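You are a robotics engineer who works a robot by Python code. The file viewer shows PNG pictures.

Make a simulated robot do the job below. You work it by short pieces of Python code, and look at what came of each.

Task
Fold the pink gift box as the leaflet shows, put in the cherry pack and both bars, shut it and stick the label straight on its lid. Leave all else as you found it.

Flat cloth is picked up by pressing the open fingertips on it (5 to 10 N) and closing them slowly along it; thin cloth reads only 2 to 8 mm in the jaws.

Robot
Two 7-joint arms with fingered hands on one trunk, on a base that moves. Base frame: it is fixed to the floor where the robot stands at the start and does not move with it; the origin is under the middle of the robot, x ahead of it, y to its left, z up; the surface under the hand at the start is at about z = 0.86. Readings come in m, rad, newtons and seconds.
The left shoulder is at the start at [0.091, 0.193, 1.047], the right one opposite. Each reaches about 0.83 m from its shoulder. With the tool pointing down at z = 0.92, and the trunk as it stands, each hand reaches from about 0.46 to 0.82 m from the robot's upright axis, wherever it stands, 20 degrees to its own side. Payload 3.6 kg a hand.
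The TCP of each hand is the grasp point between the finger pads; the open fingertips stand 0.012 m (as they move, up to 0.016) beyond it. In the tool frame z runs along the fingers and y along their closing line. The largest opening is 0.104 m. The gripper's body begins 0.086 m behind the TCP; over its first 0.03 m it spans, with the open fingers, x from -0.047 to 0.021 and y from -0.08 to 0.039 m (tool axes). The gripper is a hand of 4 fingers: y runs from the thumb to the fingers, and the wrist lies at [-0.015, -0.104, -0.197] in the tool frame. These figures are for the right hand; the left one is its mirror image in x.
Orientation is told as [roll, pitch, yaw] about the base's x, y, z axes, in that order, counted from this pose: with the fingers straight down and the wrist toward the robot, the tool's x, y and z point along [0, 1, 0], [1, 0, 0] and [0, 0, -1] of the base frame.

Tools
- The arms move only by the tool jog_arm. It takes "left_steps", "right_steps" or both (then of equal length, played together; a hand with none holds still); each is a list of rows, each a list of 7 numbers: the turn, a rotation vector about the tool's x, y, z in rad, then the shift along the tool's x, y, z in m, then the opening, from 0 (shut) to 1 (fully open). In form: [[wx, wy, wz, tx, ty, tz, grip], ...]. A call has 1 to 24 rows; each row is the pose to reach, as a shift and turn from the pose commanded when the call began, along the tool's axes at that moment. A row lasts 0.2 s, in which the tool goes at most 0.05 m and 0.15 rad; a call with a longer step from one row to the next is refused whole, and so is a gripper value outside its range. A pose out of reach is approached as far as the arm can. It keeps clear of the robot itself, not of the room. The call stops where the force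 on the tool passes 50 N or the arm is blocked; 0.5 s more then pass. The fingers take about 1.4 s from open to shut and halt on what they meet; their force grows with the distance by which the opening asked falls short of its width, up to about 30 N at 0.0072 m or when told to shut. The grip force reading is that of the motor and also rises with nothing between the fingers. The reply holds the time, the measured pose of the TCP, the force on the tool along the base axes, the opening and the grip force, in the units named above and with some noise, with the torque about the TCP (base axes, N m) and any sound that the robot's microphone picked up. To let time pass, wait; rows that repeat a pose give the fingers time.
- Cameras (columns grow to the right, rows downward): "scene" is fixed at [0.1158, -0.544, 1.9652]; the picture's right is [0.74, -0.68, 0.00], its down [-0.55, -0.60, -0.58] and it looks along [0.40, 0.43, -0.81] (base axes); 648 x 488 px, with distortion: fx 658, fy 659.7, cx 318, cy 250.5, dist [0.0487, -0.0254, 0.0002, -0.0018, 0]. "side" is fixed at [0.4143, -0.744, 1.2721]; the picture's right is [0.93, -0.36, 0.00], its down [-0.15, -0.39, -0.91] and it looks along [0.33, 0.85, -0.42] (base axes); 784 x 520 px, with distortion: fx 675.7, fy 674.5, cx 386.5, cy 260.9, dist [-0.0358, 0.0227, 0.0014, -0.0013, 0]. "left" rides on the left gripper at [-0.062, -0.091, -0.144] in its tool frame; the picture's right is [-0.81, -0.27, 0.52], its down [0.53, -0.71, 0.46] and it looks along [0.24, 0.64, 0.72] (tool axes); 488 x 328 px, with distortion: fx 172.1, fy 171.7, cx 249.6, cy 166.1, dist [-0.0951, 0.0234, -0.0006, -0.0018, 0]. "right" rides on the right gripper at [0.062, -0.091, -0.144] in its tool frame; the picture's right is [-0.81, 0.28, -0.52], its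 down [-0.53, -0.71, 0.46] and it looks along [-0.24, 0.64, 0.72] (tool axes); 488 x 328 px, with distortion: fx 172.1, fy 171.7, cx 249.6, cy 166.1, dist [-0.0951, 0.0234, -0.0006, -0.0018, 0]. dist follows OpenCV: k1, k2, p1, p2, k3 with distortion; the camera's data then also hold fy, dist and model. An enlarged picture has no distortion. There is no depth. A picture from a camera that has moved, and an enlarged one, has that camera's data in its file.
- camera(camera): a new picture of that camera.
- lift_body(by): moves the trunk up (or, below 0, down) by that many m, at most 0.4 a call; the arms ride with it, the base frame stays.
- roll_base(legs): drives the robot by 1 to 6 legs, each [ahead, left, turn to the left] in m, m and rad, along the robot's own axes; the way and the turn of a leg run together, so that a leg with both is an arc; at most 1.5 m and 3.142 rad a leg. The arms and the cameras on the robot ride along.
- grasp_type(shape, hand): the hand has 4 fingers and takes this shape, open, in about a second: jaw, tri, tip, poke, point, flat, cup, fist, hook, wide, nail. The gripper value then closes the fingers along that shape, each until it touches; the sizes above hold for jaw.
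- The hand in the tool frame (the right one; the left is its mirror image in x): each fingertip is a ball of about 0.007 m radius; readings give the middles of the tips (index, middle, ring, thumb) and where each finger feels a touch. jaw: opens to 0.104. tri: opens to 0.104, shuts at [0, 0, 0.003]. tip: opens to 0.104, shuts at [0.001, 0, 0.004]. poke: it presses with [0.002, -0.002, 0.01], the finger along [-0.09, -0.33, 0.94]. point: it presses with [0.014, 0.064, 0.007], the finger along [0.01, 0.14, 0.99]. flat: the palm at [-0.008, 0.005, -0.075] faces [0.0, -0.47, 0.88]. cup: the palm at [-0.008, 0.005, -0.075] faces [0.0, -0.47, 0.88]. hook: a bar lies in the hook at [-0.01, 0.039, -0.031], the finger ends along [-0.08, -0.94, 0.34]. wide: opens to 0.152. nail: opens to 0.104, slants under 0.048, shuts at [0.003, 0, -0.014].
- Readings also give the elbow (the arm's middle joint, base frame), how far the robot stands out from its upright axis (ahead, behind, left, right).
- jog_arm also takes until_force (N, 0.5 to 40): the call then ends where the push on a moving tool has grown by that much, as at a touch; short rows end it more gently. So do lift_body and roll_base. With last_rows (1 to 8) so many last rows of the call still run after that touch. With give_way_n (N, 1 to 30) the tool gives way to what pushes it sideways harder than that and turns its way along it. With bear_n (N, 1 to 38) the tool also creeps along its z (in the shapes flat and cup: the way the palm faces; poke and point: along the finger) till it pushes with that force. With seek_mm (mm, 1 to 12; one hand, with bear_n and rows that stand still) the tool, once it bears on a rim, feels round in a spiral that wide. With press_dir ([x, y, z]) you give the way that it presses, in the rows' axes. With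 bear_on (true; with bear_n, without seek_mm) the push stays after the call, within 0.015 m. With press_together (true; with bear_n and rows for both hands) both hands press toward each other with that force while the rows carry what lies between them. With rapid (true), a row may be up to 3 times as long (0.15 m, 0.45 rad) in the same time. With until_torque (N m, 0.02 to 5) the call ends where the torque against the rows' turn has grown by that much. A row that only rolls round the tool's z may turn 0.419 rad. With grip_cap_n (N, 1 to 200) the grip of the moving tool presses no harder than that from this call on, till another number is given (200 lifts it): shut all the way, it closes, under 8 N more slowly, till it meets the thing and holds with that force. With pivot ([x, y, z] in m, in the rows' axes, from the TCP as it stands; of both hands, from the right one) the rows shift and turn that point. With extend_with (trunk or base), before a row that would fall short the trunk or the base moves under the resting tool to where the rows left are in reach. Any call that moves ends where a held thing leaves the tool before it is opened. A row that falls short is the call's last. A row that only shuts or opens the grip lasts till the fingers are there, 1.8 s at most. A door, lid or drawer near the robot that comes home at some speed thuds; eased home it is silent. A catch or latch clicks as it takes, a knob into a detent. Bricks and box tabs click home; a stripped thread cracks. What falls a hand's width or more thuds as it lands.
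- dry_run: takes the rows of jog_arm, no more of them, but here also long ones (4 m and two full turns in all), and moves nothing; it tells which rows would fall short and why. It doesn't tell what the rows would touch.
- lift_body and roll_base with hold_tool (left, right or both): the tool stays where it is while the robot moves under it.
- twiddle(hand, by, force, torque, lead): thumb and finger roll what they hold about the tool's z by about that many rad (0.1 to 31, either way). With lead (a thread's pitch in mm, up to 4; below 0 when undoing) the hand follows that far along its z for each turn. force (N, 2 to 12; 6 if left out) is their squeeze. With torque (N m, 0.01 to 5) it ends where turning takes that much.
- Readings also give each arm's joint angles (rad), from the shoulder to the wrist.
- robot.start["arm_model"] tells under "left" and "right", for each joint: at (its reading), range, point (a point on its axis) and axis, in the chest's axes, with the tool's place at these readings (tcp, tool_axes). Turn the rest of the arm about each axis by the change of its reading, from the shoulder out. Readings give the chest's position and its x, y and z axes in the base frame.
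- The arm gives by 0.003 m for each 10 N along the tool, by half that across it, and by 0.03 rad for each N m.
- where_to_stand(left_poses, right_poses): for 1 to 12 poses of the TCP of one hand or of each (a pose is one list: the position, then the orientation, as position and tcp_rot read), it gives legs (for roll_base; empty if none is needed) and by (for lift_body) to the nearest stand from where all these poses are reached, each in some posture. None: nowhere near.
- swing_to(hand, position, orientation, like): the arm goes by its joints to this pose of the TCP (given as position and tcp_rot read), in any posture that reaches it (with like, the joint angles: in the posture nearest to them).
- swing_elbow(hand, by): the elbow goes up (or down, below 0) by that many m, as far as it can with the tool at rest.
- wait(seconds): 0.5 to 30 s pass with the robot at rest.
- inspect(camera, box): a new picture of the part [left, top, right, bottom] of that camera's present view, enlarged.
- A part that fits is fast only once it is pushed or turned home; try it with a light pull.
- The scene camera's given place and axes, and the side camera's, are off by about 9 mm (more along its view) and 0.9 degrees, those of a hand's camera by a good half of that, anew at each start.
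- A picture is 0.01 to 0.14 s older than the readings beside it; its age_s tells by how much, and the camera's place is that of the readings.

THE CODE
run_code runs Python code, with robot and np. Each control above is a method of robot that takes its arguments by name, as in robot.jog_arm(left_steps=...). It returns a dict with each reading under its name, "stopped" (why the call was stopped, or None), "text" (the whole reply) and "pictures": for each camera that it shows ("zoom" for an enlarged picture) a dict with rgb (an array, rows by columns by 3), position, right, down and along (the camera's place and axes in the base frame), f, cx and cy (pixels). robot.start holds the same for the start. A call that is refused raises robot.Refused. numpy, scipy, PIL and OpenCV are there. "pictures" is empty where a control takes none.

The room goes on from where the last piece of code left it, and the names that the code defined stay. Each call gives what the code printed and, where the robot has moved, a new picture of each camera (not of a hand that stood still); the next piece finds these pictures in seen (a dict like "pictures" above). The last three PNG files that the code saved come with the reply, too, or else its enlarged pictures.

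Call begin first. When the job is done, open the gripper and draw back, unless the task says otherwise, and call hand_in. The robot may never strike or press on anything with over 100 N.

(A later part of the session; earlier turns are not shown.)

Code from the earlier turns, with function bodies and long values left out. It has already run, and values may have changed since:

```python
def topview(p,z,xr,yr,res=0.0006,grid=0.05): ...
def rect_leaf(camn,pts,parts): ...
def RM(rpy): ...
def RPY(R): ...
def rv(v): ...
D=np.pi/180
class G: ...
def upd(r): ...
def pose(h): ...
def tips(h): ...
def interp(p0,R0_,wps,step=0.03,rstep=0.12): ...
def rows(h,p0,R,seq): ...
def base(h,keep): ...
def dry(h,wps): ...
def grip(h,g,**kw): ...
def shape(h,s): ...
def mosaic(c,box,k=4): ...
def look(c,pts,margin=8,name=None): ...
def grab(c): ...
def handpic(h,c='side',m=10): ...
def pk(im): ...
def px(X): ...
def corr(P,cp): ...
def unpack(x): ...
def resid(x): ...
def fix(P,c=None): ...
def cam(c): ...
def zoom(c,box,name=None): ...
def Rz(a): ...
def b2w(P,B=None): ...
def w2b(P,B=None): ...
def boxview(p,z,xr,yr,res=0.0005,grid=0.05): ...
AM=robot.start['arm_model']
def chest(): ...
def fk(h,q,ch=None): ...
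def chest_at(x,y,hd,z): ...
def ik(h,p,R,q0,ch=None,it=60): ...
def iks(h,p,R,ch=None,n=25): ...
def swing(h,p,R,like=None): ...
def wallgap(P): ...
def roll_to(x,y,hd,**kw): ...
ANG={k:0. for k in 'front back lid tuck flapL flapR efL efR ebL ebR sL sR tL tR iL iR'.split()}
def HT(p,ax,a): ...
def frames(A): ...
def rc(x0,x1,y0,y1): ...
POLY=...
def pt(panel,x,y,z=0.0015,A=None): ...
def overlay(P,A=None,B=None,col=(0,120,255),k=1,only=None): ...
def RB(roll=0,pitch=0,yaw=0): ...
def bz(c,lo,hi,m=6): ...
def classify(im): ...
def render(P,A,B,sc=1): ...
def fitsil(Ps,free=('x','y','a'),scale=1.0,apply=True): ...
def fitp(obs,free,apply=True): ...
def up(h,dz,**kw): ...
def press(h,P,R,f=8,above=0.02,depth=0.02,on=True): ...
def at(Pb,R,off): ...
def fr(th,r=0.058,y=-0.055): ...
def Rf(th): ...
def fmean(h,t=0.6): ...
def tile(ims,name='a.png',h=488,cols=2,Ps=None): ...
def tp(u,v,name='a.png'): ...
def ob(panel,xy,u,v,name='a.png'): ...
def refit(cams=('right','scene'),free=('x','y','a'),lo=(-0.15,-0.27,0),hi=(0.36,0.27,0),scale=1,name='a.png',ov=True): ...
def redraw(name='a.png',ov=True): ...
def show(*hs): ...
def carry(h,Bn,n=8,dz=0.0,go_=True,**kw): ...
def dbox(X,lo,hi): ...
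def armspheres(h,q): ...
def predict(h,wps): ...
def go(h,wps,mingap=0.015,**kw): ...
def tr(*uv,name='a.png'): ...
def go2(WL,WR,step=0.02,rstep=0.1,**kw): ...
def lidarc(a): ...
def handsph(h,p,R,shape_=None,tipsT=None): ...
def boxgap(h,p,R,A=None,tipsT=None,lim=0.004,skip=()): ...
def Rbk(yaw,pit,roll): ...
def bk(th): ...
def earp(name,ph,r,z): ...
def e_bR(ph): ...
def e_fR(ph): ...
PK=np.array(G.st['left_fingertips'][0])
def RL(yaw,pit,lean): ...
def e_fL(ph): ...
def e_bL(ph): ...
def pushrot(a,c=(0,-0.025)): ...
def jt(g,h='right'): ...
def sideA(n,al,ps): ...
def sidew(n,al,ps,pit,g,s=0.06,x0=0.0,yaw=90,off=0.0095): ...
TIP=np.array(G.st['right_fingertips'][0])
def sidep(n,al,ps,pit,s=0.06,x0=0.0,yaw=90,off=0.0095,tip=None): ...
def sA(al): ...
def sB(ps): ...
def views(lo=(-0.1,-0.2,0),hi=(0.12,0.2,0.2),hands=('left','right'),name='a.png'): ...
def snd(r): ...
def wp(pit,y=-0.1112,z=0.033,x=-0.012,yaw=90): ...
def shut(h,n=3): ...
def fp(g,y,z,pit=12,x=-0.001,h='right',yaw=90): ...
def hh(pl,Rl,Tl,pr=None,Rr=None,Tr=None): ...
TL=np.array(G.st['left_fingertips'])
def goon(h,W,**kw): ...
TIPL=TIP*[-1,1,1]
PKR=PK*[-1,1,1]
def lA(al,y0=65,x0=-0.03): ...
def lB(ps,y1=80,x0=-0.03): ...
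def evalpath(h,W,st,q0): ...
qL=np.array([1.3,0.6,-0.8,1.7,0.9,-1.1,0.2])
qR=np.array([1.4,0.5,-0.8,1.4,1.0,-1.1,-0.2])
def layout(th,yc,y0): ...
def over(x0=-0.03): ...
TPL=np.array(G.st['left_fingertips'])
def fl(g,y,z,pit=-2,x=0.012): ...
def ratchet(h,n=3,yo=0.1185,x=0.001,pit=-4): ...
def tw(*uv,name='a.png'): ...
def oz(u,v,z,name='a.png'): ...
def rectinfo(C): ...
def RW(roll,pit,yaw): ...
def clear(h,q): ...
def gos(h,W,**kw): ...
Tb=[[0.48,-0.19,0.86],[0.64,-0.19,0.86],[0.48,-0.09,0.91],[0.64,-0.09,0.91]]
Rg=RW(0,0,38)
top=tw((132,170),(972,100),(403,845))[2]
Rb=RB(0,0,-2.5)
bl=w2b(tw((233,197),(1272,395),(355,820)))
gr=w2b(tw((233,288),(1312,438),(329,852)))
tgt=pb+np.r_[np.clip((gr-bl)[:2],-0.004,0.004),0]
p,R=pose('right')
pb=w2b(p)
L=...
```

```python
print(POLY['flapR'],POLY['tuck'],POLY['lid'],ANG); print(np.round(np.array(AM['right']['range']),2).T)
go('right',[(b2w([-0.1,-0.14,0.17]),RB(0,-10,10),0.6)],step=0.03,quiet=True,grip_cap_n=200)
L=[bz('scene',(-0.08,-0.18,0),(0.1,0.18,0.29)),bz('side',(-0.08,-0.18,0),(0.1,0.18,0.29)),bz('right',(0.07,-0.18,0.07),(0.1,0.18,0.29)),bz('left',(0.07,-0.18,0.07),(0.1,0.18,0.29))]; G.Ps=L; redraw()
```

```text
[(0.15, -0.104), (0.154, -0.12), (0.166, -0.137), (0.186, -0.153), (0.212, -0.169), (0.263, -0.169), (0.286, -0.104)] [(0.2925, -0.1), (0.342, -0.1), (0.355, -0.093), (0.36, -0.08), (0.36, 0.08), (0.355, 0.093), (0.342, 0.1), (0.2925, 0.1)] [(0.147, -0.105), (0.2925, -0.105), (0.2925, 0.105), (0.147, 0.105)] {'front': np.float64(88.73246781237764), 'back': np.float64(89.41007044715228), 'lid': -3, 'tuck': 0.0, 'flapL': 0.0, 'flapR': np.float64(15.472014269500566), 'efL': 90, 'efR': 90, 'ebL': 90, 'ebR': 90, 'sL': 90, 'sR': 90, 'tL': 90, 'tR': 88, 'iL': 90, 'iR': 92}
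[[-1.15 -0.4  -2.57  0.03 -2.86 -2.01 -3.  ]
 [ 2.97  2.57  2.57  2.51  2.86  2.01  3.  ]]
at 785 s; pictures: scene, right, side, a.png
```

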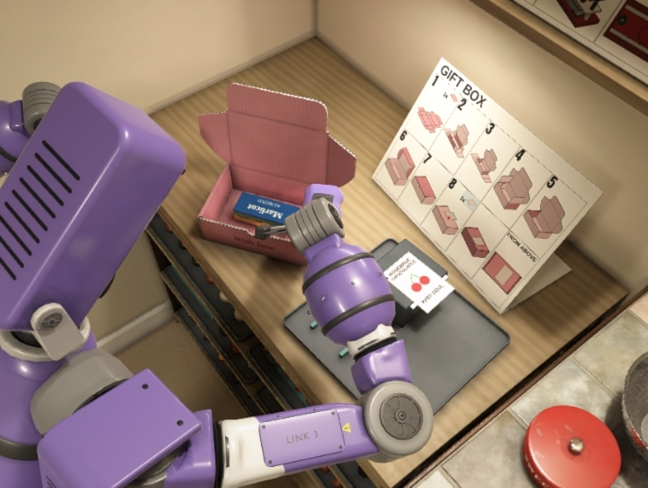

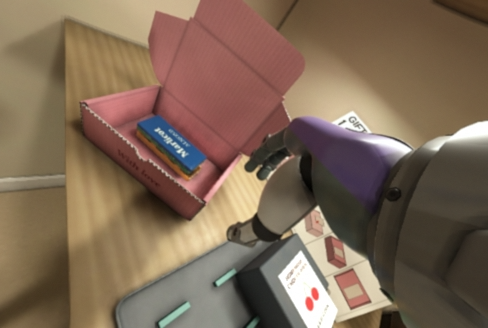

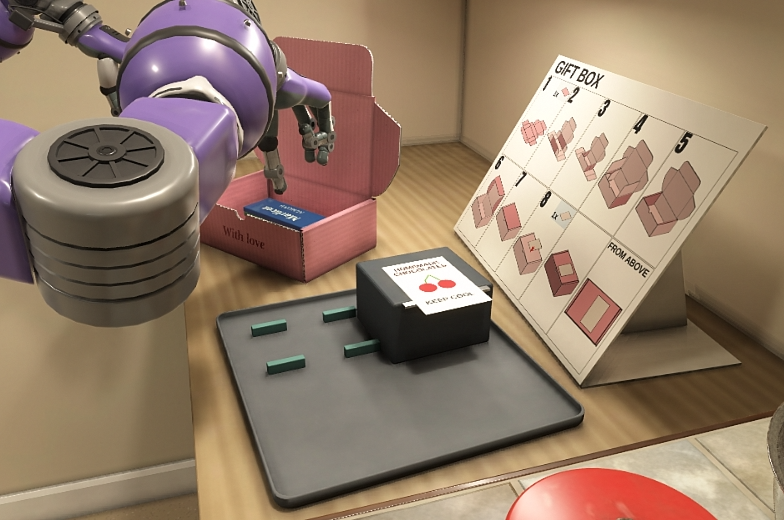

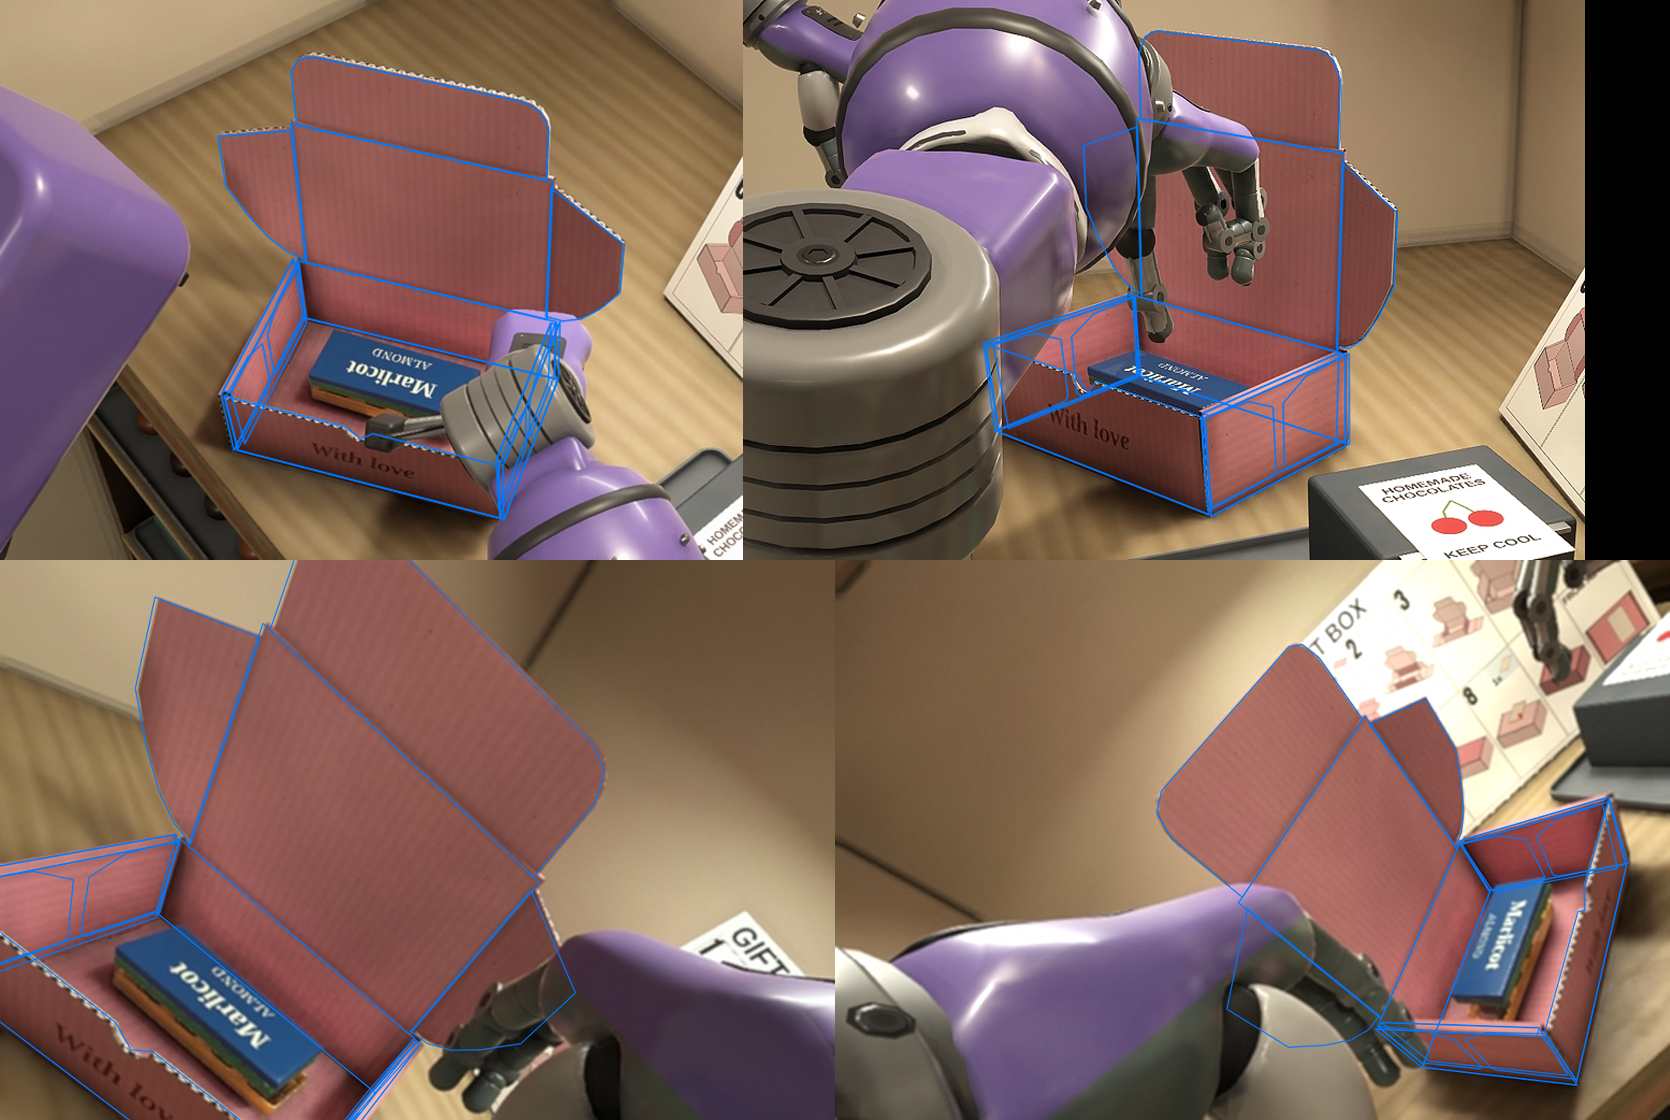

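```python
import inspect as _i
print(ANG); print(POLY)
print(TIP,TIPL,TPL,PK,PKR,TL)
show()
```

```text
{'front': np.float64(88.73246781237764), 'back': np.float64(89.41007044715228), 'lid': -3, 'tuck': 0.0, 'flapL': 0.0, 'flapR': np.float64(15.472014269500566), 'efL': 90, 'efR': 90, 'ebL': 90, 'ebR': 90, 'sL': 90, 'sR': 90, 'tL': 90, 'tR': 88, 'iL': 90, 'iR': 92}
{'base': [(-0.075, -0.116), (0.075, -0.116), (0.075, 0.116), (-0.075, 0.116)], 'front': [(-0.075, -0.113), (-0.148, -0.113), (-0.148, -0.011), (-0.137, 0), (-0.148, 0.011), (-0.148, 0.113), (-0.075, 0.113)], 'back': [(0.075, -0.113), (0.147, -0.113), (0.147, 0.113), (0.075, 0.113)], 'lid': [(0.147, -0.105), (0.2925, -0.105), (0.2925, 0.105), (0.147, 0.105)], 'tuck': [(0.2925, -0.1), (0.342, -0.1), (0.355, -0.093), (0.36, -0.08), (0.36, 0.08), (0.355, 0.093), (0.342, 0.1), (0.2925, 0.1)], 'flapL': [(0.15, 0.104), (0.154, 0.12), (0.166, 0.137), (0.186, 0.153), (0.212, 0.169), (0.263, 0.169), (0.286, 0.104)], 'efL': [(-0.0775, 0.1125), (-0.0775, 0.179), (-0.081, 0.183), (-0.13, 0.183), (-0.143, 0.158), (-0.146, 0.1125)], 'ebL': [(0.0775, 0.1125), (0.0775, 0.179), (0.081, 0.183), (0.13, 0.183), (0.143, 0.158), (0.146, 0.1125)], 'sL': [(-0.076, 0.116), (0.076, 0.116), (0.076, 0.189), (-0.076, 0.189)], 'tL': [(-0.072, 0.189), (0.072, 0.189), (0.072, 0.1955), (-0.072, 0.1955)], 'iL': [(-0.072, 0.1955), (0.072, 0.1955), (0.068, 0.267), (-0.068, 0.267)], 'flapR': [(0.15, -0.104), (0.154, -0.12), (0.166, -0.137), (0.186, -0.153), (0.212, -0.169), (0.263, -0.169), (0.286, -0.104)], 'efR': [(-0.0775, -0.1125), (-0.0775, -0.179), (-0.081, -0.183), (-0.13, -0.183), (-0.143, -0.158), (-0.146, -0.1125)], 'ebR': [(0.0775, -0.1125), (0.0775, -0.179), (0.081, -0.183), (0.13, -0.183), (0.143, -0.158), (0.146, -0.1125)], 'sR': [(-0.076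, -0.116), (0.076, -0.116), (0.076, -0.189), (-0.076, -0.189)], 'tR': [(-0.072, -0.189), (0.072, -0.189), (0.072, -0.1955), (-0.072, -0.1955)], 'iR': [(-0.072, -0.1955), (0.072, -0.1955), (0.068, -0.267), (-0.068, -0.267)]}
[ 0.0136  0.0625 -0.0003] [-0.0136  0.0625 -0.0003] [[-0.0137  0.0628 -0.0005]
 [ 0.0102 -0.007  -0.0566]
 [ 0.0246 -0.0101 -0.0632]
 [-0.0174  0.0298 -0.0267]] [-0.0015  0.0001  0.0033] [0.0015 0.0001 0.0033] [[-0.0019 -0.0004  0.003 ]
 [ 0.0092 -0.0038 -0.0469]
 [ 0.025  -0.007  -0.0544]
 [-0.0041 -0.0039 -0.0403]]
L box [-0.0782  0.2024  0.174 ] rpyB [  0.1  -5.2 -50.3] F [-0.2, 0.5, -0.8] w 0.0319 gf 0.1 elb [0.09 0.46 1.1 ] q [ 0.31  1.23  0.46  2.3   1.37 -1.3   0.18] touch None
R box [-0.1008 -0.1413  0.1704] rpyB [-0.2 -9.8 10.1] F [-0.5, 0.3, 0.1] w 0.0621 gf 0.0 elb [ 0.4  -0.36  1.13] q [ 1.74  0.65 -1.18  1.93  0.98 -1.17  0.61] touch None
at 785 s; pictures: none, as the robot has not moved
```

```python
ims=[cam(c) for c in ['scene','side','left','right']]
print(type(ims[0]))
import dis
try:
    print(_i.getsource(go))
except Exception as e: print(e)
views((-0.1,-0.2,0),(0.14,0.2,0.3))
```

```text
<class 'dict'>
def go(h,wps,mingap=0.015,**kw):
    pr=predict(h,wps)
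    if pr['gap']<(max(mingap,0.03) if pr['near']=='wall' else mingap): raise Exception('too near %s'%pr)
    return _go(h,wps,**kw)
at 785 s; pictures: a.png
```

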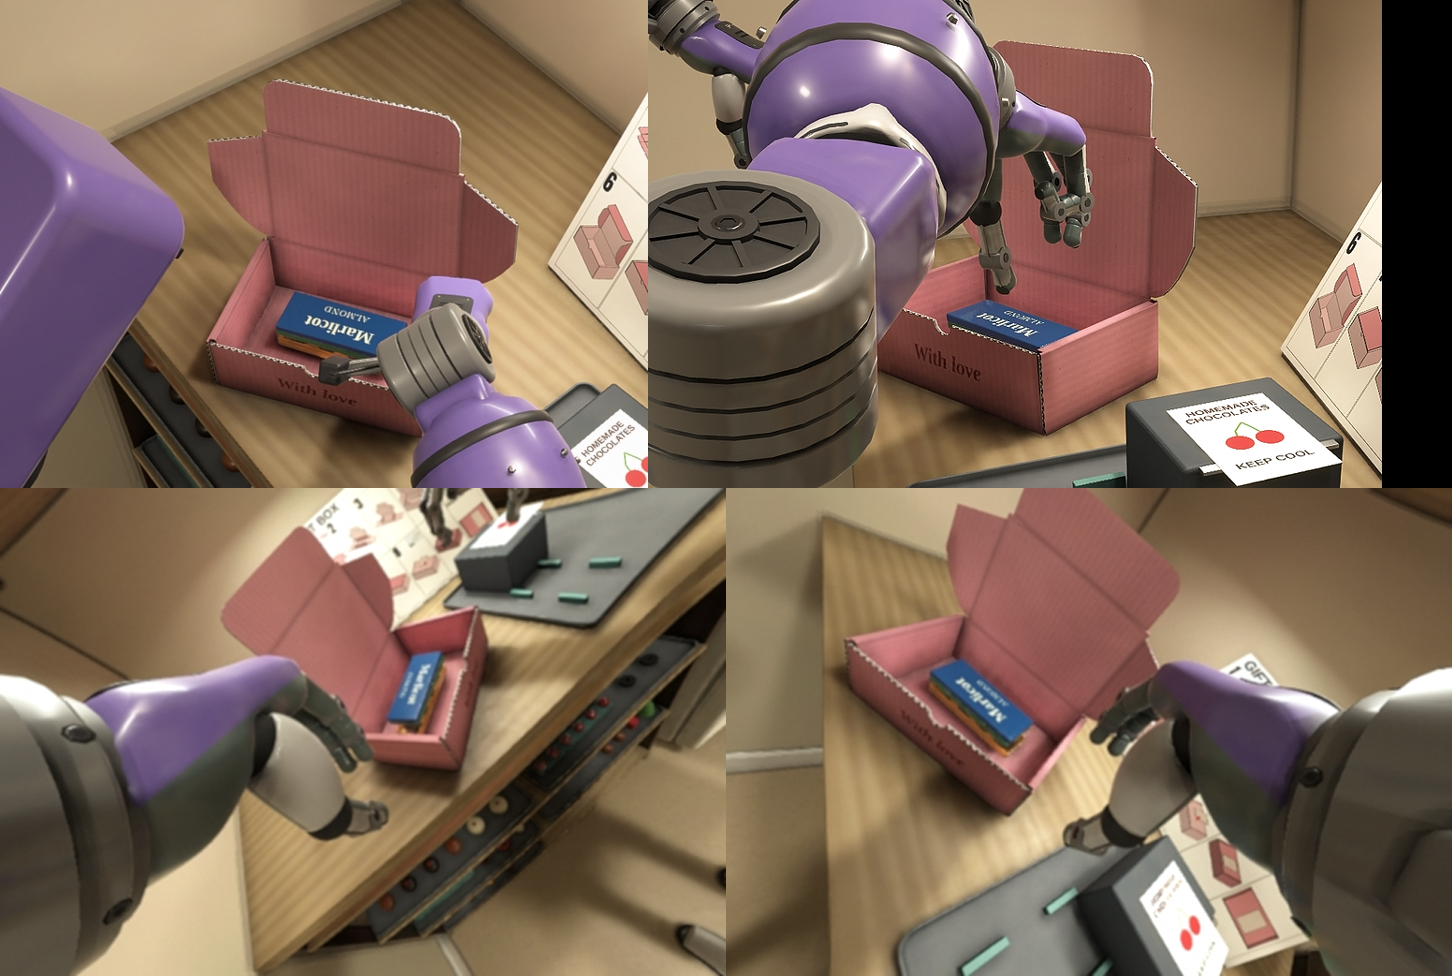

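```python
print(G.st['stands out'],G.st['robot x, y, heading'],G.st['chest position'])
TPR=TPL*[-1,1,1]
def flapW(side,phis,yaw0=15,yaw1=25,pit=0,w=0.05,u=0.243,off=0.009):
    s=1 if side=='L' else -1; W=[]
    for ph in phis:
        P=pt('flap'+side,u,s*(0.104+w),-off,A={'flap'+side:ph})
        yaw=-s*(yaw0+(yaw1-yaw0)*np.clip(ph/126,0,1))
        W.append(at(P,RB(0,pit,yaw),TIPL if s==1 else TIP))
    return W
def holdP(y,u=0.299,pit=-8):
    return b2w(pt('tuck',u,y)),RB(0,pit,0)
phis=[-10,0,20,40,60,80,100,115,126]
for side,hp,hhold in (('R','right','left'),('L','left','right')):
    s=1 if side=='L' else -1
    for yaw0,yaw1,pit in ((10,25,0),(25,35,0),(30,40,-15),(0,0,0)):
        W=flapW(side,phis,yaw0,yaw1,pit)
        for yh in (0.0,0.03):
            H=holdP(s*yh)
            g=[ (hh(*H,jt(0,'left'),*w,TPR) if side=='R' else hh(*w,TPL,*H,jt(0,'right'))) for w in W]
            print(side,yaw0,yaw1,pit,yh,min(g))
        for ph,w in list(zip(phis,W))[1::2]+[(phis[-1],W[-1])]:
            print('    ',ph,boxgap(hp,*w,A={'flap'+side:ph},tipsT=TPR if side=='R' else TPL,lim=0.003))
print(boxgap('left',*holdP(0),tipsT=jt(0.3,'left')))
```

```text
[0.606, 0.26, 0.565, 0.429] [0.0512, -0.0308, 0.068] [0.0993, -0.0262, 1.203]
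R 10 25 0 0.0 (48, 'cam', 'cam')
R 10 25 0 0.03 (27, 'cam', 'cam')
     0 {('flapR', 'f0'): -5, ('flapR', 'tip0'): 2}
     40 {('flapR', 'f0'): 0, ('flapR', 'tip0'): 2}
     80 {('flapR', 'f0'): 1, ('flapR', 'tip0'): 1}
     115 {('flapR', 'f0'): 1, ('flapR', 'tip0'): 1}
     126 {('flapR', 'f0'): 1, ('flapR', 'tip0'): 1}
R 25 35 0 0.0 (71, 'cam', 'flange')
R 25 35 0 0.03 (44, 'cam', 'flange')
     0 {('flapR', 'f0'): -4, ('flapR', 'tip0'): 2}
     40 {('flapR', 'f0'): 0, ('flapR', 'tip0'): 2}
     80 {('flapR', 'f0'): 1, ('flapR', 'tip0'): 1}
     115 {('flapR', 'f0'): 1, ('flapR', 'tip0'): 1}
     126 {('flapR', 'f0'): 1, ('flapR', 'tip0'): 1}
R 30 40 -15 0.0 (88, 'th', 'f0')
R 30 40 -15 0.03 (64, 'th', 'f0')
     0 {('flapR', 'f0'): -6, ('flapR', 'tip0'): 2}
     40 {('flapR', 'f0'): -1, ('flapR', 'tip0'): 1}
     80 {('flapR', 'f0'): 2, ('flapR', 'tip0'): 1}
     115 {('flapR', 'tip0'): 1}
     126 {('flapR', 'tip0'): 1}
R 0 0 0 0.0 (25, 'cam', 'cam')
R 0 0 0 0.03 (12, 'cam', 'cam')
     0 {('flapR', 'f0'): -5, ('flapR', 'tip0'): 2}
     40 {('flapR', 'f0'): -2, ('flapR', 'tip0'): 2}
     80 {('flapR', 'f0'): 1, ('flapR', 'tip0'): 1}
     115 {('flapR', 'f0'): 1, ('flapR', 'tip0'): 1}
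     126 {('flapR', 'f0'): 2, ('flapR', 'tip0'): 1}
L 10 25 0 0.0 (48, 'cam', 'cam')
L 10 25 0 0.03 (27, 'cam', 'cam')
     0 {('flapL', 'f0'): -5, ('flapL', 'tip0'): 2}
     40 {('flapL', 'f0'): 0, ('flapL', 'tip0'): 2}
     80 {('flapL', 'f0'): 1, ('flapL', 'tip0'): 1}
     115 {('flapL', 'f0'): 1, ('flapL', 'tip0'): 1}
     126 {('flapL', 'f0'): 1, ('flapL', 'tip0'): 1}
L 25 35 0 0.0 (71, 'flange', 'cam')
L 25 35 0 0.03 (44, 'flange', 'cam')
     0 {('flapL', 'f0'): -4, ('flapL', 'tip0'): 2}
     40 {('flapL', 'f0'): 0, ('flapL', 'tip0'): 2}
     80 {('flapL', 'f0'): 1, ('flapL', 'tip0'): 1}
     115 {('flapL', 'f0'): 1, ('flapL', 'tip0'): 1}
     126 {('flapL', 'f0'): 1, ('flapL', 'tip0'): 1}
L 30 40 -15 0.0 (88, 'f0', 'th')
L 30 40 -15 0.03 (64, 'f0', 'th')
     0 {('flapL', 'f0'): -6, ('flapL', 'tip0'): 2}
     40 {('flapL', 'f0'): -1, ('flapL', 'tip0'): 1}
     80 {('flapL', 'f0'): 2, ('flapL', 'tip0'): 1}
     115 {('flapL', 'tip0'): 1}
     126 {('flapL', 'tip0'): 1}
L 0 0 0 0.0 (25, 'cam', 'cam')
L 0 0 0 0.03 (12, 'cam', 'cam')
     0 {('flapL', 'f0'): -5, ('flapL', 'tip0'): 2}
     40 {('flapL', 'f0'): -2, ('flapL', 'tip0'): 2}
     80 {('flapL', 'f0'): 1, ('flapL', 'tip0'): 1}
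     115 {('flapL', 'f0'): 1, ('flapL', 'tip0'): 1}
     126 {('flapL', 'f0'): 2, ('flapL', 'tip0'): 1}
{}
at 785 s; pictures: none, as the robot has not moved
```

```python
def holdW(y): 
    p,R=holdP(y); return [(p+[0,0,0.085],R),(p,R)]
res=[]
for x in (0.08,0.115):
  for y in (-0.03,0.02,0.07):
    for hd in (10,20,30):
        st=(x,y,hd*D,1.2); o=[]
        for side,hp,hhold in (('R','right','left'),('L','left','right')):
            s=1 if side=='L' else -1
            W=flapW(side,[-10,30,70,126],20,30,-5); W=[(W[0][0]+[0,0,0.06],W[0][1])]+W
            o.append(evalpath(hp,W,st,qL if hp=='left' else qR)[:4])
            o.append(evalpath(hhold,holdW(s*0.02),st,qL if hhold=='left' else qR)[:4])
        print(x,y,hd,[(int(a),b,c,d) for a,b,c,d in o])
```

```text
0.08 -0.03 10 [(1, 0.62, 'tray', 0.103), (1, 0.08, 'table', 0.187), (1, 0.26, 'wall', 0.116), (1, 0.21, 'tray', 0.168)]
0.08 -0.03 20 [(1, 0.57, 'tray', 0.099), (1, 0.2, 'table', 0.205), (1, 0.38, 'wall', 0.134), (1, 0.36, 'disp', 0.147)]
0.08 -0.03 30 [(1, 0.56, 'tray', 0.109), (1, 0.2, 'table', 0.229), (1, 0.43, 'wall', 0.153), (1, 0.25, 'disp', 0.12)]
0.08 0.02 10 [(1, 0.6, 'tray', 0.101), (1, 0.04, 'table', 0.187), (1, 0.19, 'wall', 0.079), (1, 0.36, 'tray', 0.151)]
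0.08 0.02 20 [(1, 0.56, 'tray', 0.101), (1, 0.16, 'table', 0.205), (1, 0.31, 'wall', 0.097), (1, 0.3, 'disp', 0.132)]
0.08 0.02 30 [(1, 0.57, 'tray', 0.122), (1, 0.09, 'table', 0.23), (1, 0.35, 'wall', 0.117), (1, 0.2, 'disp', 0.11)]
0.08 0.07 10 [(1, 0.58, 'tray', 0.103), (0, 0.03, 'table', 0.197), (1, 0.14, 'wall', 0.049), (1, 0.35, 'tray', 0.139)]
0.08 0.07 20 [(1, 0.56, 'tray', 0.109), (1, 0.15, 'table', 0.209), (1, 0.22, 'wall', 0.067), (1, 0.25, 'disp', 0.124)]
0.08 0.07 30 [(1, 0.56, 'tray', 0.134), (0, 0.03, 'table', 0.256), (1, 0.28, 'wall', 0.086), (1, 0.17, 'disp', 0.106)]
0.115 -0.03 10 [(1, 0.57, 'tray', 0.093), (0, 0.03, 'table', 0.198), (1, 0.15, 'wall', 0.105), (1, 0.23, 'disp', 0.152)]
0.115 -0.03 20 [(1, 0.53, 'tray', 0.093), (1, 0.08, 'table', 0.188), (1, 0.26, 'wall', 0.123), (1, 0.27, 'disp', 0.121)]
0.115 -0.03 30 [(1, 0.47, 'pot', 0.092), (1, 0.21, 'table', 0.206), (1, 0.39, 'wall', 0.142), (1, 0.16, 'disp', 0.098)]
0.115 0.02 10 [(1, 0.55, 'tray', 0.092), (0, 0.03, 'wall', 0.202), (1, 0.07, 'wall', 0.066), (1, 0.31, 'disp', 0.134)]
0.115 0.02 20 [(1, 0.54, 'tray', 0.098), (1, 0.04, 'table', 0.189), (1, 0.19, 'wall', 0.085), (1, 0.21, 'disp', 0.108)]
0.115 0.02 30 [(1, 0.43, 'pot', 0.117), (1, 0.17, 'table', 0.207), (1, 0.3, 'wall', 0.104), (1, 0.11, 'disp', 0.089)]
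0.115 0.07 10 [(1, 0.55, 'tray', 0.094), (0, 0.03, 'wall', 0.183), (0, 0.03, 'wall', 0.036), (1, 0.26, 'disp', 0.123)]
0.115 0.07 20 [(1, 0.52, 'tray', 0.109), (0, 0.03, 'table', 0.197), (1, 0.15, 'wall', 0.055), (1, 0.17, 'disp', 0.1)]
0.115 0.07 30 [(1, 0.41, 'tray', 0.145), (1, 0.06, 'table', 0.21), (1, 0.22, 'wall', 0.073), (1, 0.09, 'disp', 0.085)]
at 785 s; pictures: none, as the robot has not moved
```

```python
st=(0.055,-0.03,22*D,1.2); o=[]
for side,hp,hhold in (('R','right','left'),('L','left','right')):
    s=1 if side=='L' else -1
    W=flapW(side,[-10,30,70,126],20,30,-5); W=[(W[0][0]+[0,0,0.06],W[0][1])]+W
    o.append(evalpath(hp,W,st,qL if hp=='left' else qR)[:4]); o.append(evalpath(hhold,holdW(s*0.02),st,qL if hhold=='left' else qR)[:4])
print(o)
roll_to(0.055,-0.03,22*D,hold_tool='both')
shape('right','point'); show('right'); print(G.st['right_fingertips'])
```

```text
[(True, 0.59, 'tray', 0.104), (True, 0.32, 'table', 0.226), (True, 0.43, 'wall', 0.146), (True, 0.41, 'tray', 0.154)]
base [0.0537, -0.0291, 0.131] [0.605, 0.26, 0.573, 0.453] None
L box [-0.0783  0.2026  0.1737] rpyB [  0.1  -4.9 -50. ] F [-0.7, -0.5, 0.1] w 0.0319 gf 0.1 elb [0.08 0.48 1.15] q [ 0.48  1.41  0.18  2.28  1.41 -1.12  0.24] touch None
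R box [-0.1006 -0.1411  0.1704] rpyB [-0.2 -9.8  9.8] F [0.4, 0.7, 0.1] w 0.0621 gf 0.2 elb [ 0.41 -0.37  1.14] q [ 1.76  0.74 -1.18  1.99  0.98 -1.17  0.66] touch None
   >> None ['cut short: leg 1']
R box [-0.1006 -0.1411  0.1706] rpyB [-0.2 -9.8  9.8] F [-0.7, -0.4, -0.3] w 0.0 gf 0.1 elb [ 0.41 -0.37  1.14] q [ 1.76  0.74 -1.18  1.99  0.98 -1.17  0.66] touch None
[[0.0144, 0.0672, -0.0023], [-0.0096, -0.007, -0.0548], [-0.0253, -0.0099, -0.0583], [0.0189, 0.0329, -0.0267]]
at 788 s; pictures: scene, right, side
```

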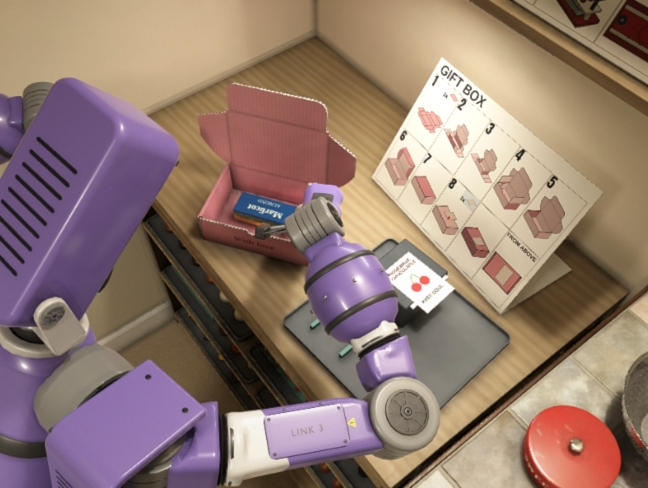

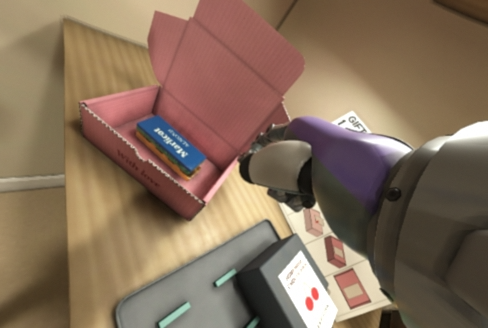

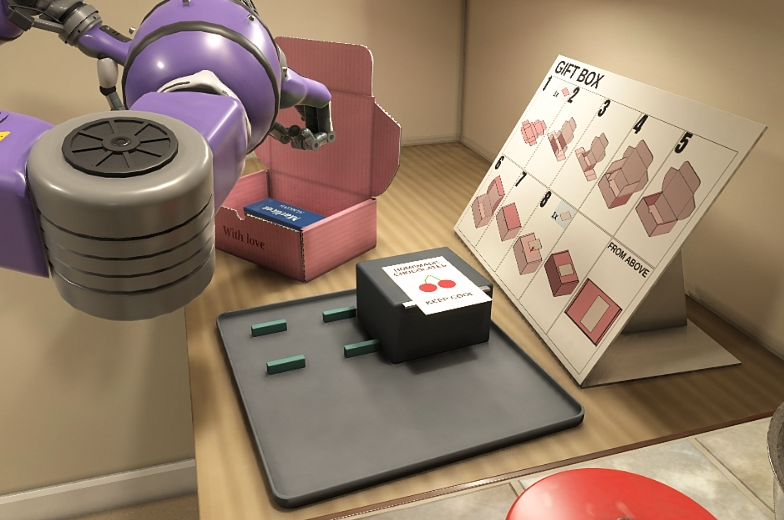

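```python
print(G.last['text'][:0])
W=[(b2w([-0.06,0.17,0.27]),RB(0,-8,-35)),(b2w([-0.03,0.10,0.32]),RB(0,-8,-15))]
print(predict('left',W)); go('left',W)
r=roll_to(0.055,-0.03,22*D,hold_tool='both'); print([l for l in r['text'].split('\n') if 'short' in l or 'keep' in l])
```

```text
{'ok': True, 'near': 'wall', 'gap': 0.111, 'margin': 0.11, 'q': array([ 0.16,  2.46,  0.55,  2.06,  1.58, -0.9 ,  1.29]), 'elb': array([0.17, 0.37, 1.42])}
L box [-0.0301  0.0964  0.3214] rpyB [  0.1  -8.  -15.1] F [0.3, 0.7, 0.2] w 0.0319 gf 0.0 elb [0.17 0.38 1.41] q [ 0.12  2.42  0.62  2.05  1.56 -0.95  1.29] touch None
base [0.0535, -0.0352, 0.386] [0.604, 0.26, 0.412, 0.534] None
L box [-0.0305  0.0992  0.3206] rpyB [  0.2  -8.2 -14.8] F [-0.7, -0.3, 1.1] w 0.0319 gf 0.0 elb [0.17 0.39 1.38] q [-0.3   2.56  1.12  1.87  1.48 -1.08  1.22] touch None
R box [-0.1011 -0.1414  0.1708] rpyB [-0.3 -9.5 10. ] F [-0.2, 0.6, 0.3] w 0.0961 gf 0.1 elb [ 0.43 -0.38  1.15] q [ 1.68  1.12 -1.09  2.19  1.   -1.17  0.75] touch None
[]
at 793 s; pictures: scene, right, left, side
```

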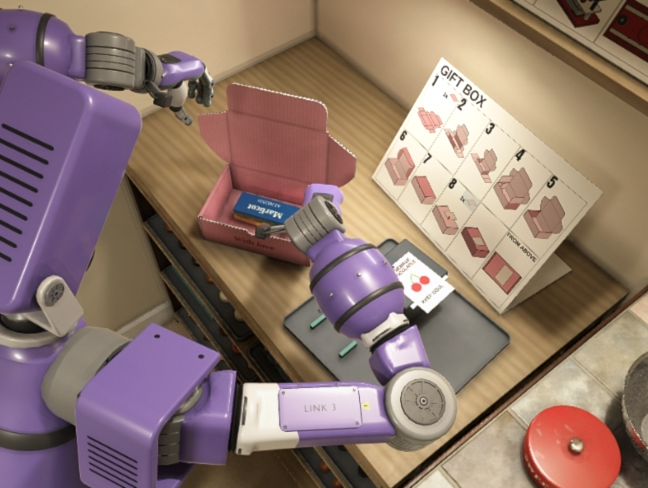

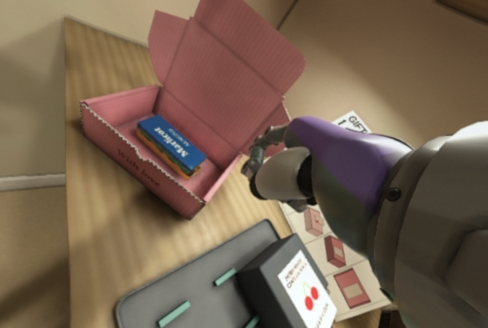

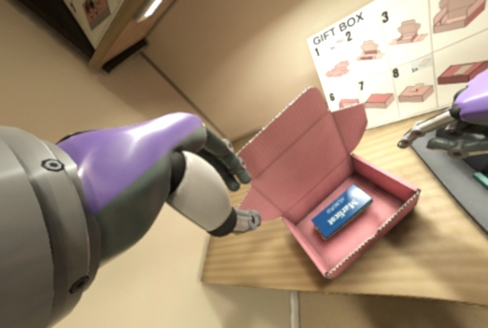

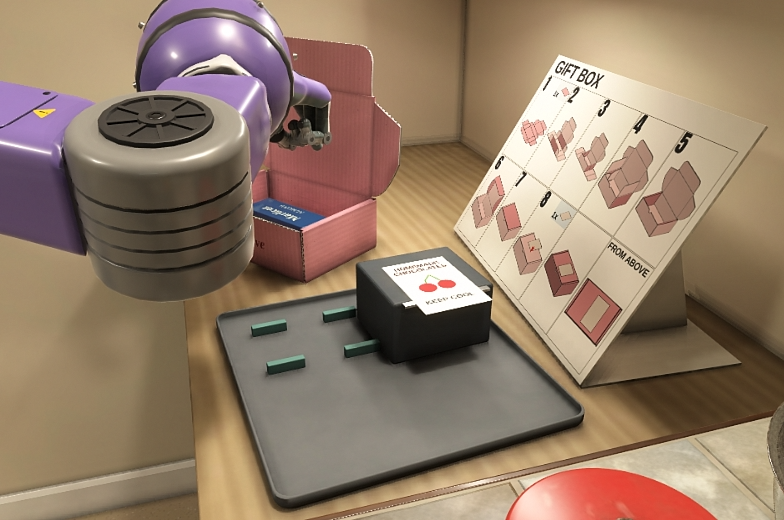

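```python
print(G.st['right_fingertips'],G.st['left_fingertips'],G.grip)
H=holdW(-0.02)
print(predict('left',[(H[0][0]+[0,0,0.01],H[0][1]),H[1]]))
for m,q,e in iks('left',*H[1])[:5]: print(round(m,2),np.round(q,2),np.round(e,2))
views((-0.1,-0.2,0),(0.14,0.2,0.3)); redraw()
```

```text
[[0.0139, 0.0628, -0.0005], [-0.0099, -0.0065, -0.0587], [-0.0253, -0.009, -0.0635], [0.0178, 0.0314, -0.0265]] [[-0.0067, 0.0222, 0.0038], [0.0112, 0.0221, 0.004], [0.028, 0.0233, 0.0008], [-0.0007, -0.0248, 0.0028]] {'left': 0.3, 'right': 1.0}
{'ok': False, 'near': 'wall', 'gap': 0.163, 'margin': 0.03, 'q': array([-0.95,  2.54,  1.57,  1.41,  0.95, -1.46,  1.38]), 'elb': array([0.23, 0.42, 1.23])}
0.44 [ 1.95  0.04 -1.14  1.11  0.59 -1.54  1.04] [0.34 0.28 1.18]
0.41 [ 1.9   0.01 -1.03  1.11  0.49 -1.58  0.98] [0.34 0.27 1.16]
0.38 [ 1.84 -0.02 -0.92  1.11  0.38 -1.61  0.92] [0.34 0.26 1.15]
0.37 [ 1.83 -0.03 -0.9   1.12  0.36 -1.61  0.91] [0.34 0.26 1.15]
0.3 [ 1.76 -0.1  -0.73  1.11  0.18 -1.64  0.8 ] [0.34 0.24 1.13]
at 793 s; pictures: a.png
```

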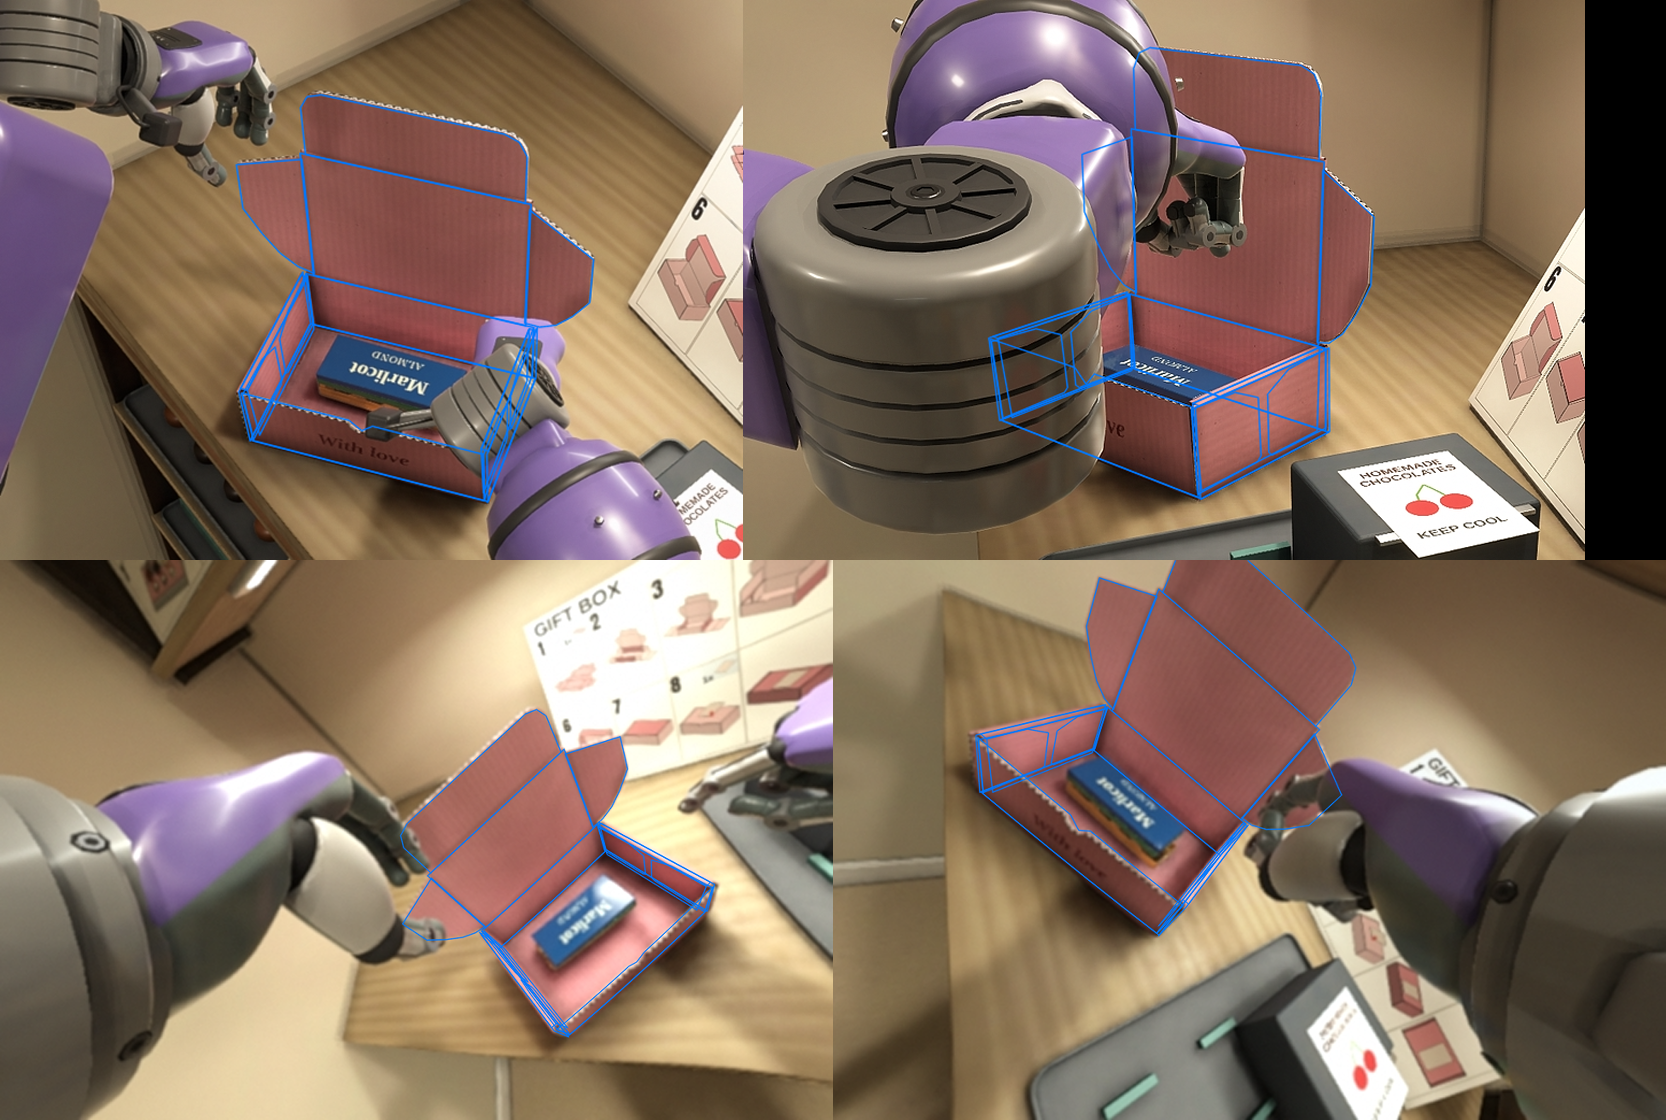

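```python
r=upd(robot.swing_elbow(hand='left',by=-0.25)); G.cmd={}; show('left')
print(predict('left',[(H[0][0]+[0,0,0.01],H[0][1]),H[1]]))
```

```text
L box [-0.0304  0.0994  0.3204] rpyB [  0.1  -8.2 -14.8] F [-0.7, 0.0, 0.4] w 0.0319 gf 0.0 elb [0.23 0.41 1.24] q [-0.99  2.56  1.99  1.87  1.09 -1.67  1.05] touch None
{'ok': False, 'near': 'wall', 'gap': 0.163, 'margin': 0.03, 'q': array([-0.95,  2.54,  1.57,  1.41,  0.95, -1.47,  1.38]), 'elb': array([0.24, 0.42, 1.23])}
at 795 s; pictures: scene, side
```

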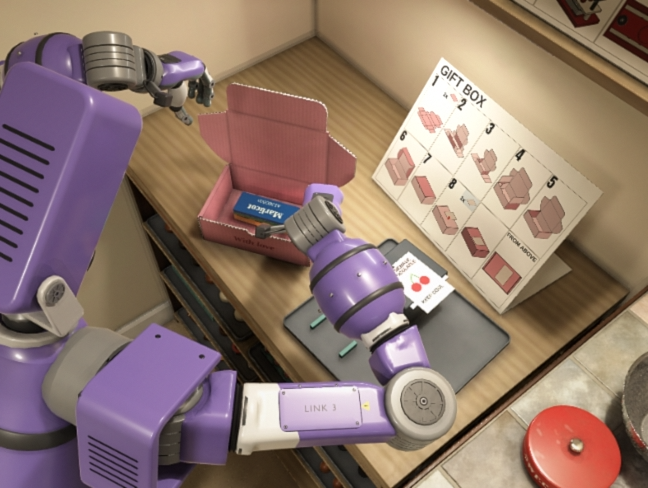

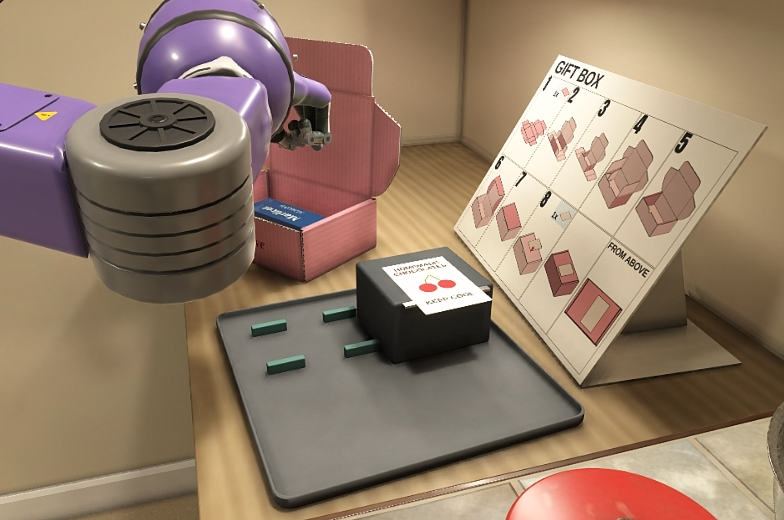

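```python
q0=np.array(G.st['left_joint angles'])
pT,RT=b2w([-0.03,0.12,0.36]),RB(0,-12,-15)
for m,q,e in iks('left',pT,RT)[:6]:
    dev=[];C={};zb=9
    for f in np.linspace(0,1,21):
        qq=q0*(1-f)+q*f; p,R,P,A=fk('left',qq); dev.append(w2b(p))
        for k,v in clear('left',qq).items(): C[k]=min(C.get(k,9),v)
    dev=np.array(dev); print(round(m,2),np.round(q,2),np.round(e,2),'min',np.round(dev.min(0),2),'max',np.round(dev.max(0),2),{k:round(v,2) for k,v in C.items()})
```

```text
0.28 [ 2.14  0.61 -1.02  1.88  1.07 -1.73  0.98] [0.23 0.42 1.23] min [-0.07  0.1   0.26] max [0.   0.57 0.42] {'disp': np.float64(0.45), 'tray': np.float64(0.42), 'table': np.float64(0.33), 'leaf': np.float64(0.5), 'wall': np.float64(0.01), 'pot': np.float64(0.67), 'counter': np.float64(0.67)}
0.26 [ 2.12  0.6  -0.99  1.88 -2.09  1.75 -2.18] [0.23 0.42 1.23] min [-0.04  0.1   0.32] max [0.07 0.44 0.69] {'disp': np.float64(0.45), 'tray': np.float64(0.42), 'table': np.float64(0.32), 'leaf': np.float64(0.5), 'wall': np.float64(0.05), 'pot': np.float64(0.67), 'counter': np.float64(0.67)}
0.15 [ 2.01  0.53 -0.83  1.88  0.95 -1.85  0.89] [0.25 0.41 1.2 ] min [-0.08  0.1   0.24] max [0.01 0.58 0.42] {'disp': np.float64(0.45), 'tray': np.float64(0.42), 'table': np.float64(0.3), 'leaf': np.float64(0.5), 'wall': np.float64(0.01), 'pot': np.float64(0.67), 'counter': np.float64(0.67)}
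0.15 [ 2.    0.52 -0.82  1.88  0.94 -1.86  0.89] [0.25 0.41 1.2 ] min [-0.08  0.1   0.24] max [0.01 0.58 0.42] {'disp': np.float64(0.45), 'tray': np.float64(0.42), 'table': np.float64(0.3), 'leaf': np.float64(0.5), 'wall': np.float64(0.0), 'pot': np.float64(0.67), 'counter': np.float64(0.67)}
0.15 [ 2.    0.52 -0.82  1.88  0.94 -1.86  0.89] [0.25 0.41 1.2 ] min [-0.08  0.1   0.24] max [0.01 0.58 0.42] {'disp': np.float64(0.45), 'tray': np.float64(0.42), 'table': np.float64(0.3), 'leaf': np.float64(0.5), 'wall': np.float64(0.0), 'pot': np.float64(0.67), 'counter': np.float64(0.67)}
0.14 [ 1.99  0.51 -0.81  1.88  0.93 -1.87  0.88] [0.25 0.4  1.2 ] min [-0.09  0.1   0.24] max [0.01 0.58 0.42] {'disp': np.float64(0.45), 'tray': np.float64(0.42), 'table': np.float64(0.29), 'leaf': np.float64(0.5), 'wall': np.float64(0.0), 'pot': np.float64(0.67), 'counter': np.float64(0.67)}
at 795 s; pictures: none, as the robot has not moved
```

```python
def chk(Q,h='left'):
    for a,b in zip(Q[:-1],Q[1:]):
        dev=[];C={}
        pa=fk(h,a)[0]; pb=fk(h,b)[0]; dm=0
        for f in np.linspace(0,1,11):
            qq=np.array(a)*(1-f)+np.array(b)*f; p,R,P,A=fk(h,qq); dev.append(p); dm=max(dm,np.linalg.norm(p-(pa*(1-f)+pb*f)))
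            for k,v in clear(h,qq).items(): C[k]=min(C.get(k,9),v)
        dev=np.array(dev); print(np.round(b,2),'end',np.round(pb,2),'box',np.round(w2b(pb),2),'zmin',dev[:,2].min().round(2),'dev',round(dm,2),{k:round(float(v),2) for k,v in C.items() if k in('wall','table')})
qT=np.array([2.0,0.55,-1.0,1.9,1.07,-1.6,0.95])
for q4m in (2.2,2.35):
    Q=[q0]
    for f in (0.25,0.5,0.75):
        q=q0*(1-f)+qT*f; q[3]=1.88+(q4m-1.88)*np.sin(np.pi*f)**0.5; Q.append(q)
    Q.append(qT); chk(Q); print()
```

```text
[-0.24  2.05  1.24  2.15  1.08 -1.65  1.02] end [0.4  0.44 1.24] box [-0.05  0.35  0.37] zmin 1.18 dev 0.02 {'table': 0.35, 'wall': 0.13}
[ 0.51  1.55  0.5   2.2   1.08 -1.63  1.  ] end [0.3  0.53 1.16] box [-0.09  0.47  0.3 ] zmin 1.16 dev 0.04 {'table': 0.4, 'wall': 0.1}
[ 1.25  1.05 -0.25  2.15  1.07 -1.62  0.97] end [0.42 0.41 1.11] box [-0.04  0.3   0.25] zmin 1.1 dev 0.04 {'table': 0.31, 'wall': 0.1}
[ 2.    0.55 -1.    1.9   1.07 -1.6   0.95] end [0.54 0.2  1.17] box [-0.04  0.07  0.31] zmin 1.11 dev 0.02 {'table': 0.29, 'wall': 0.12}

[-0.24  2.05  1.24  2.28  1.08 -1.65  1.02] end [0.39 0.41 1.22] box [-0.07  0.32  0.36] zmin 1.18 dev 0.02 {'table': 0.35, 'wall': 0.13}
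[ 0.51  1.55  0.5   2.35  1.08 -1.63  1.  ] end [0.3  0.49 1.15] box [-0.1   0.43  0.29] zmin 1.15 dev 0.04 {'table': 0.39, 'wall': 0.13}
[ 1.25  1.05 -0.25  2.28  1.07 -1.62  0.97] end [0.41 0.37 1.11] box [-0.07  0.28  0.25] zmin 1.11 dev 0.04 {'table': 0.32, 'wall': 0.12}
[ 2.    0.55 -1.    1.9   1.07 -1.6   0.95] end [0.54 0.2  1.17] box [-0.04  0.07  0.31] zmin 1.11 dev 0.01 {'table': 0.29, 'wall': 0.12}
at 795 s; pictures: none, as the robot has not moved
```

```python
for q in Q[1:]:
    p,R,_,_=fk('left',q)
    r=swing('left',p,R,like=q)
    if r['stopped'] or np.abs(np.array(G.st['left_joint angles'])-q).max()>0.5: print('dev'); break
```

```text
L box [-0.0672  0.3255  0.3587] rpyB [ 25.1 -19.4  -5.7] F [-0.4, -0.5, 0.1] w 0.0319 gf 0.1 elb [0.05 0.46 1.32] q [-0.19  2.06  1.18  2.27  1.1  -1.62  1.03] touch None
L box [-0.1058  0.4329  0.2939] rpyB [  5.6 -15.1  13.1] F [-0.4, -0.1, 0.4] w 0.0319 gf 0.1 elb [-0.05  0.47  1.2 ] q [ 0.36  1.55  0.64  2.35  1.08 -1.63  1.  ] touch None
L box [-0.07    0.2779  0.2544] rpyB [-15.1  -9.2  -1.4] F [0.0, -0.1, -0.2] w 0.0319 gf 0.1 elb [0.04 0.49 1.15] q [ 1.45  1.24 -0.54  2.27  1.16 -1.42  1.07] touch None
L box [-0.0441  0.0658  0.3084] rpyB [ -5.1  -8.9 -23.5] F [0.1, 0.2, 0.4] w 0.0319 gf 0.1 elb [0.25 0.41 1.2 ] q [ 2.05  0.56 -1.05  1.89  1.1  -1.57  0.97] touch None
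at 803 s; pictures: scene, left, side
```

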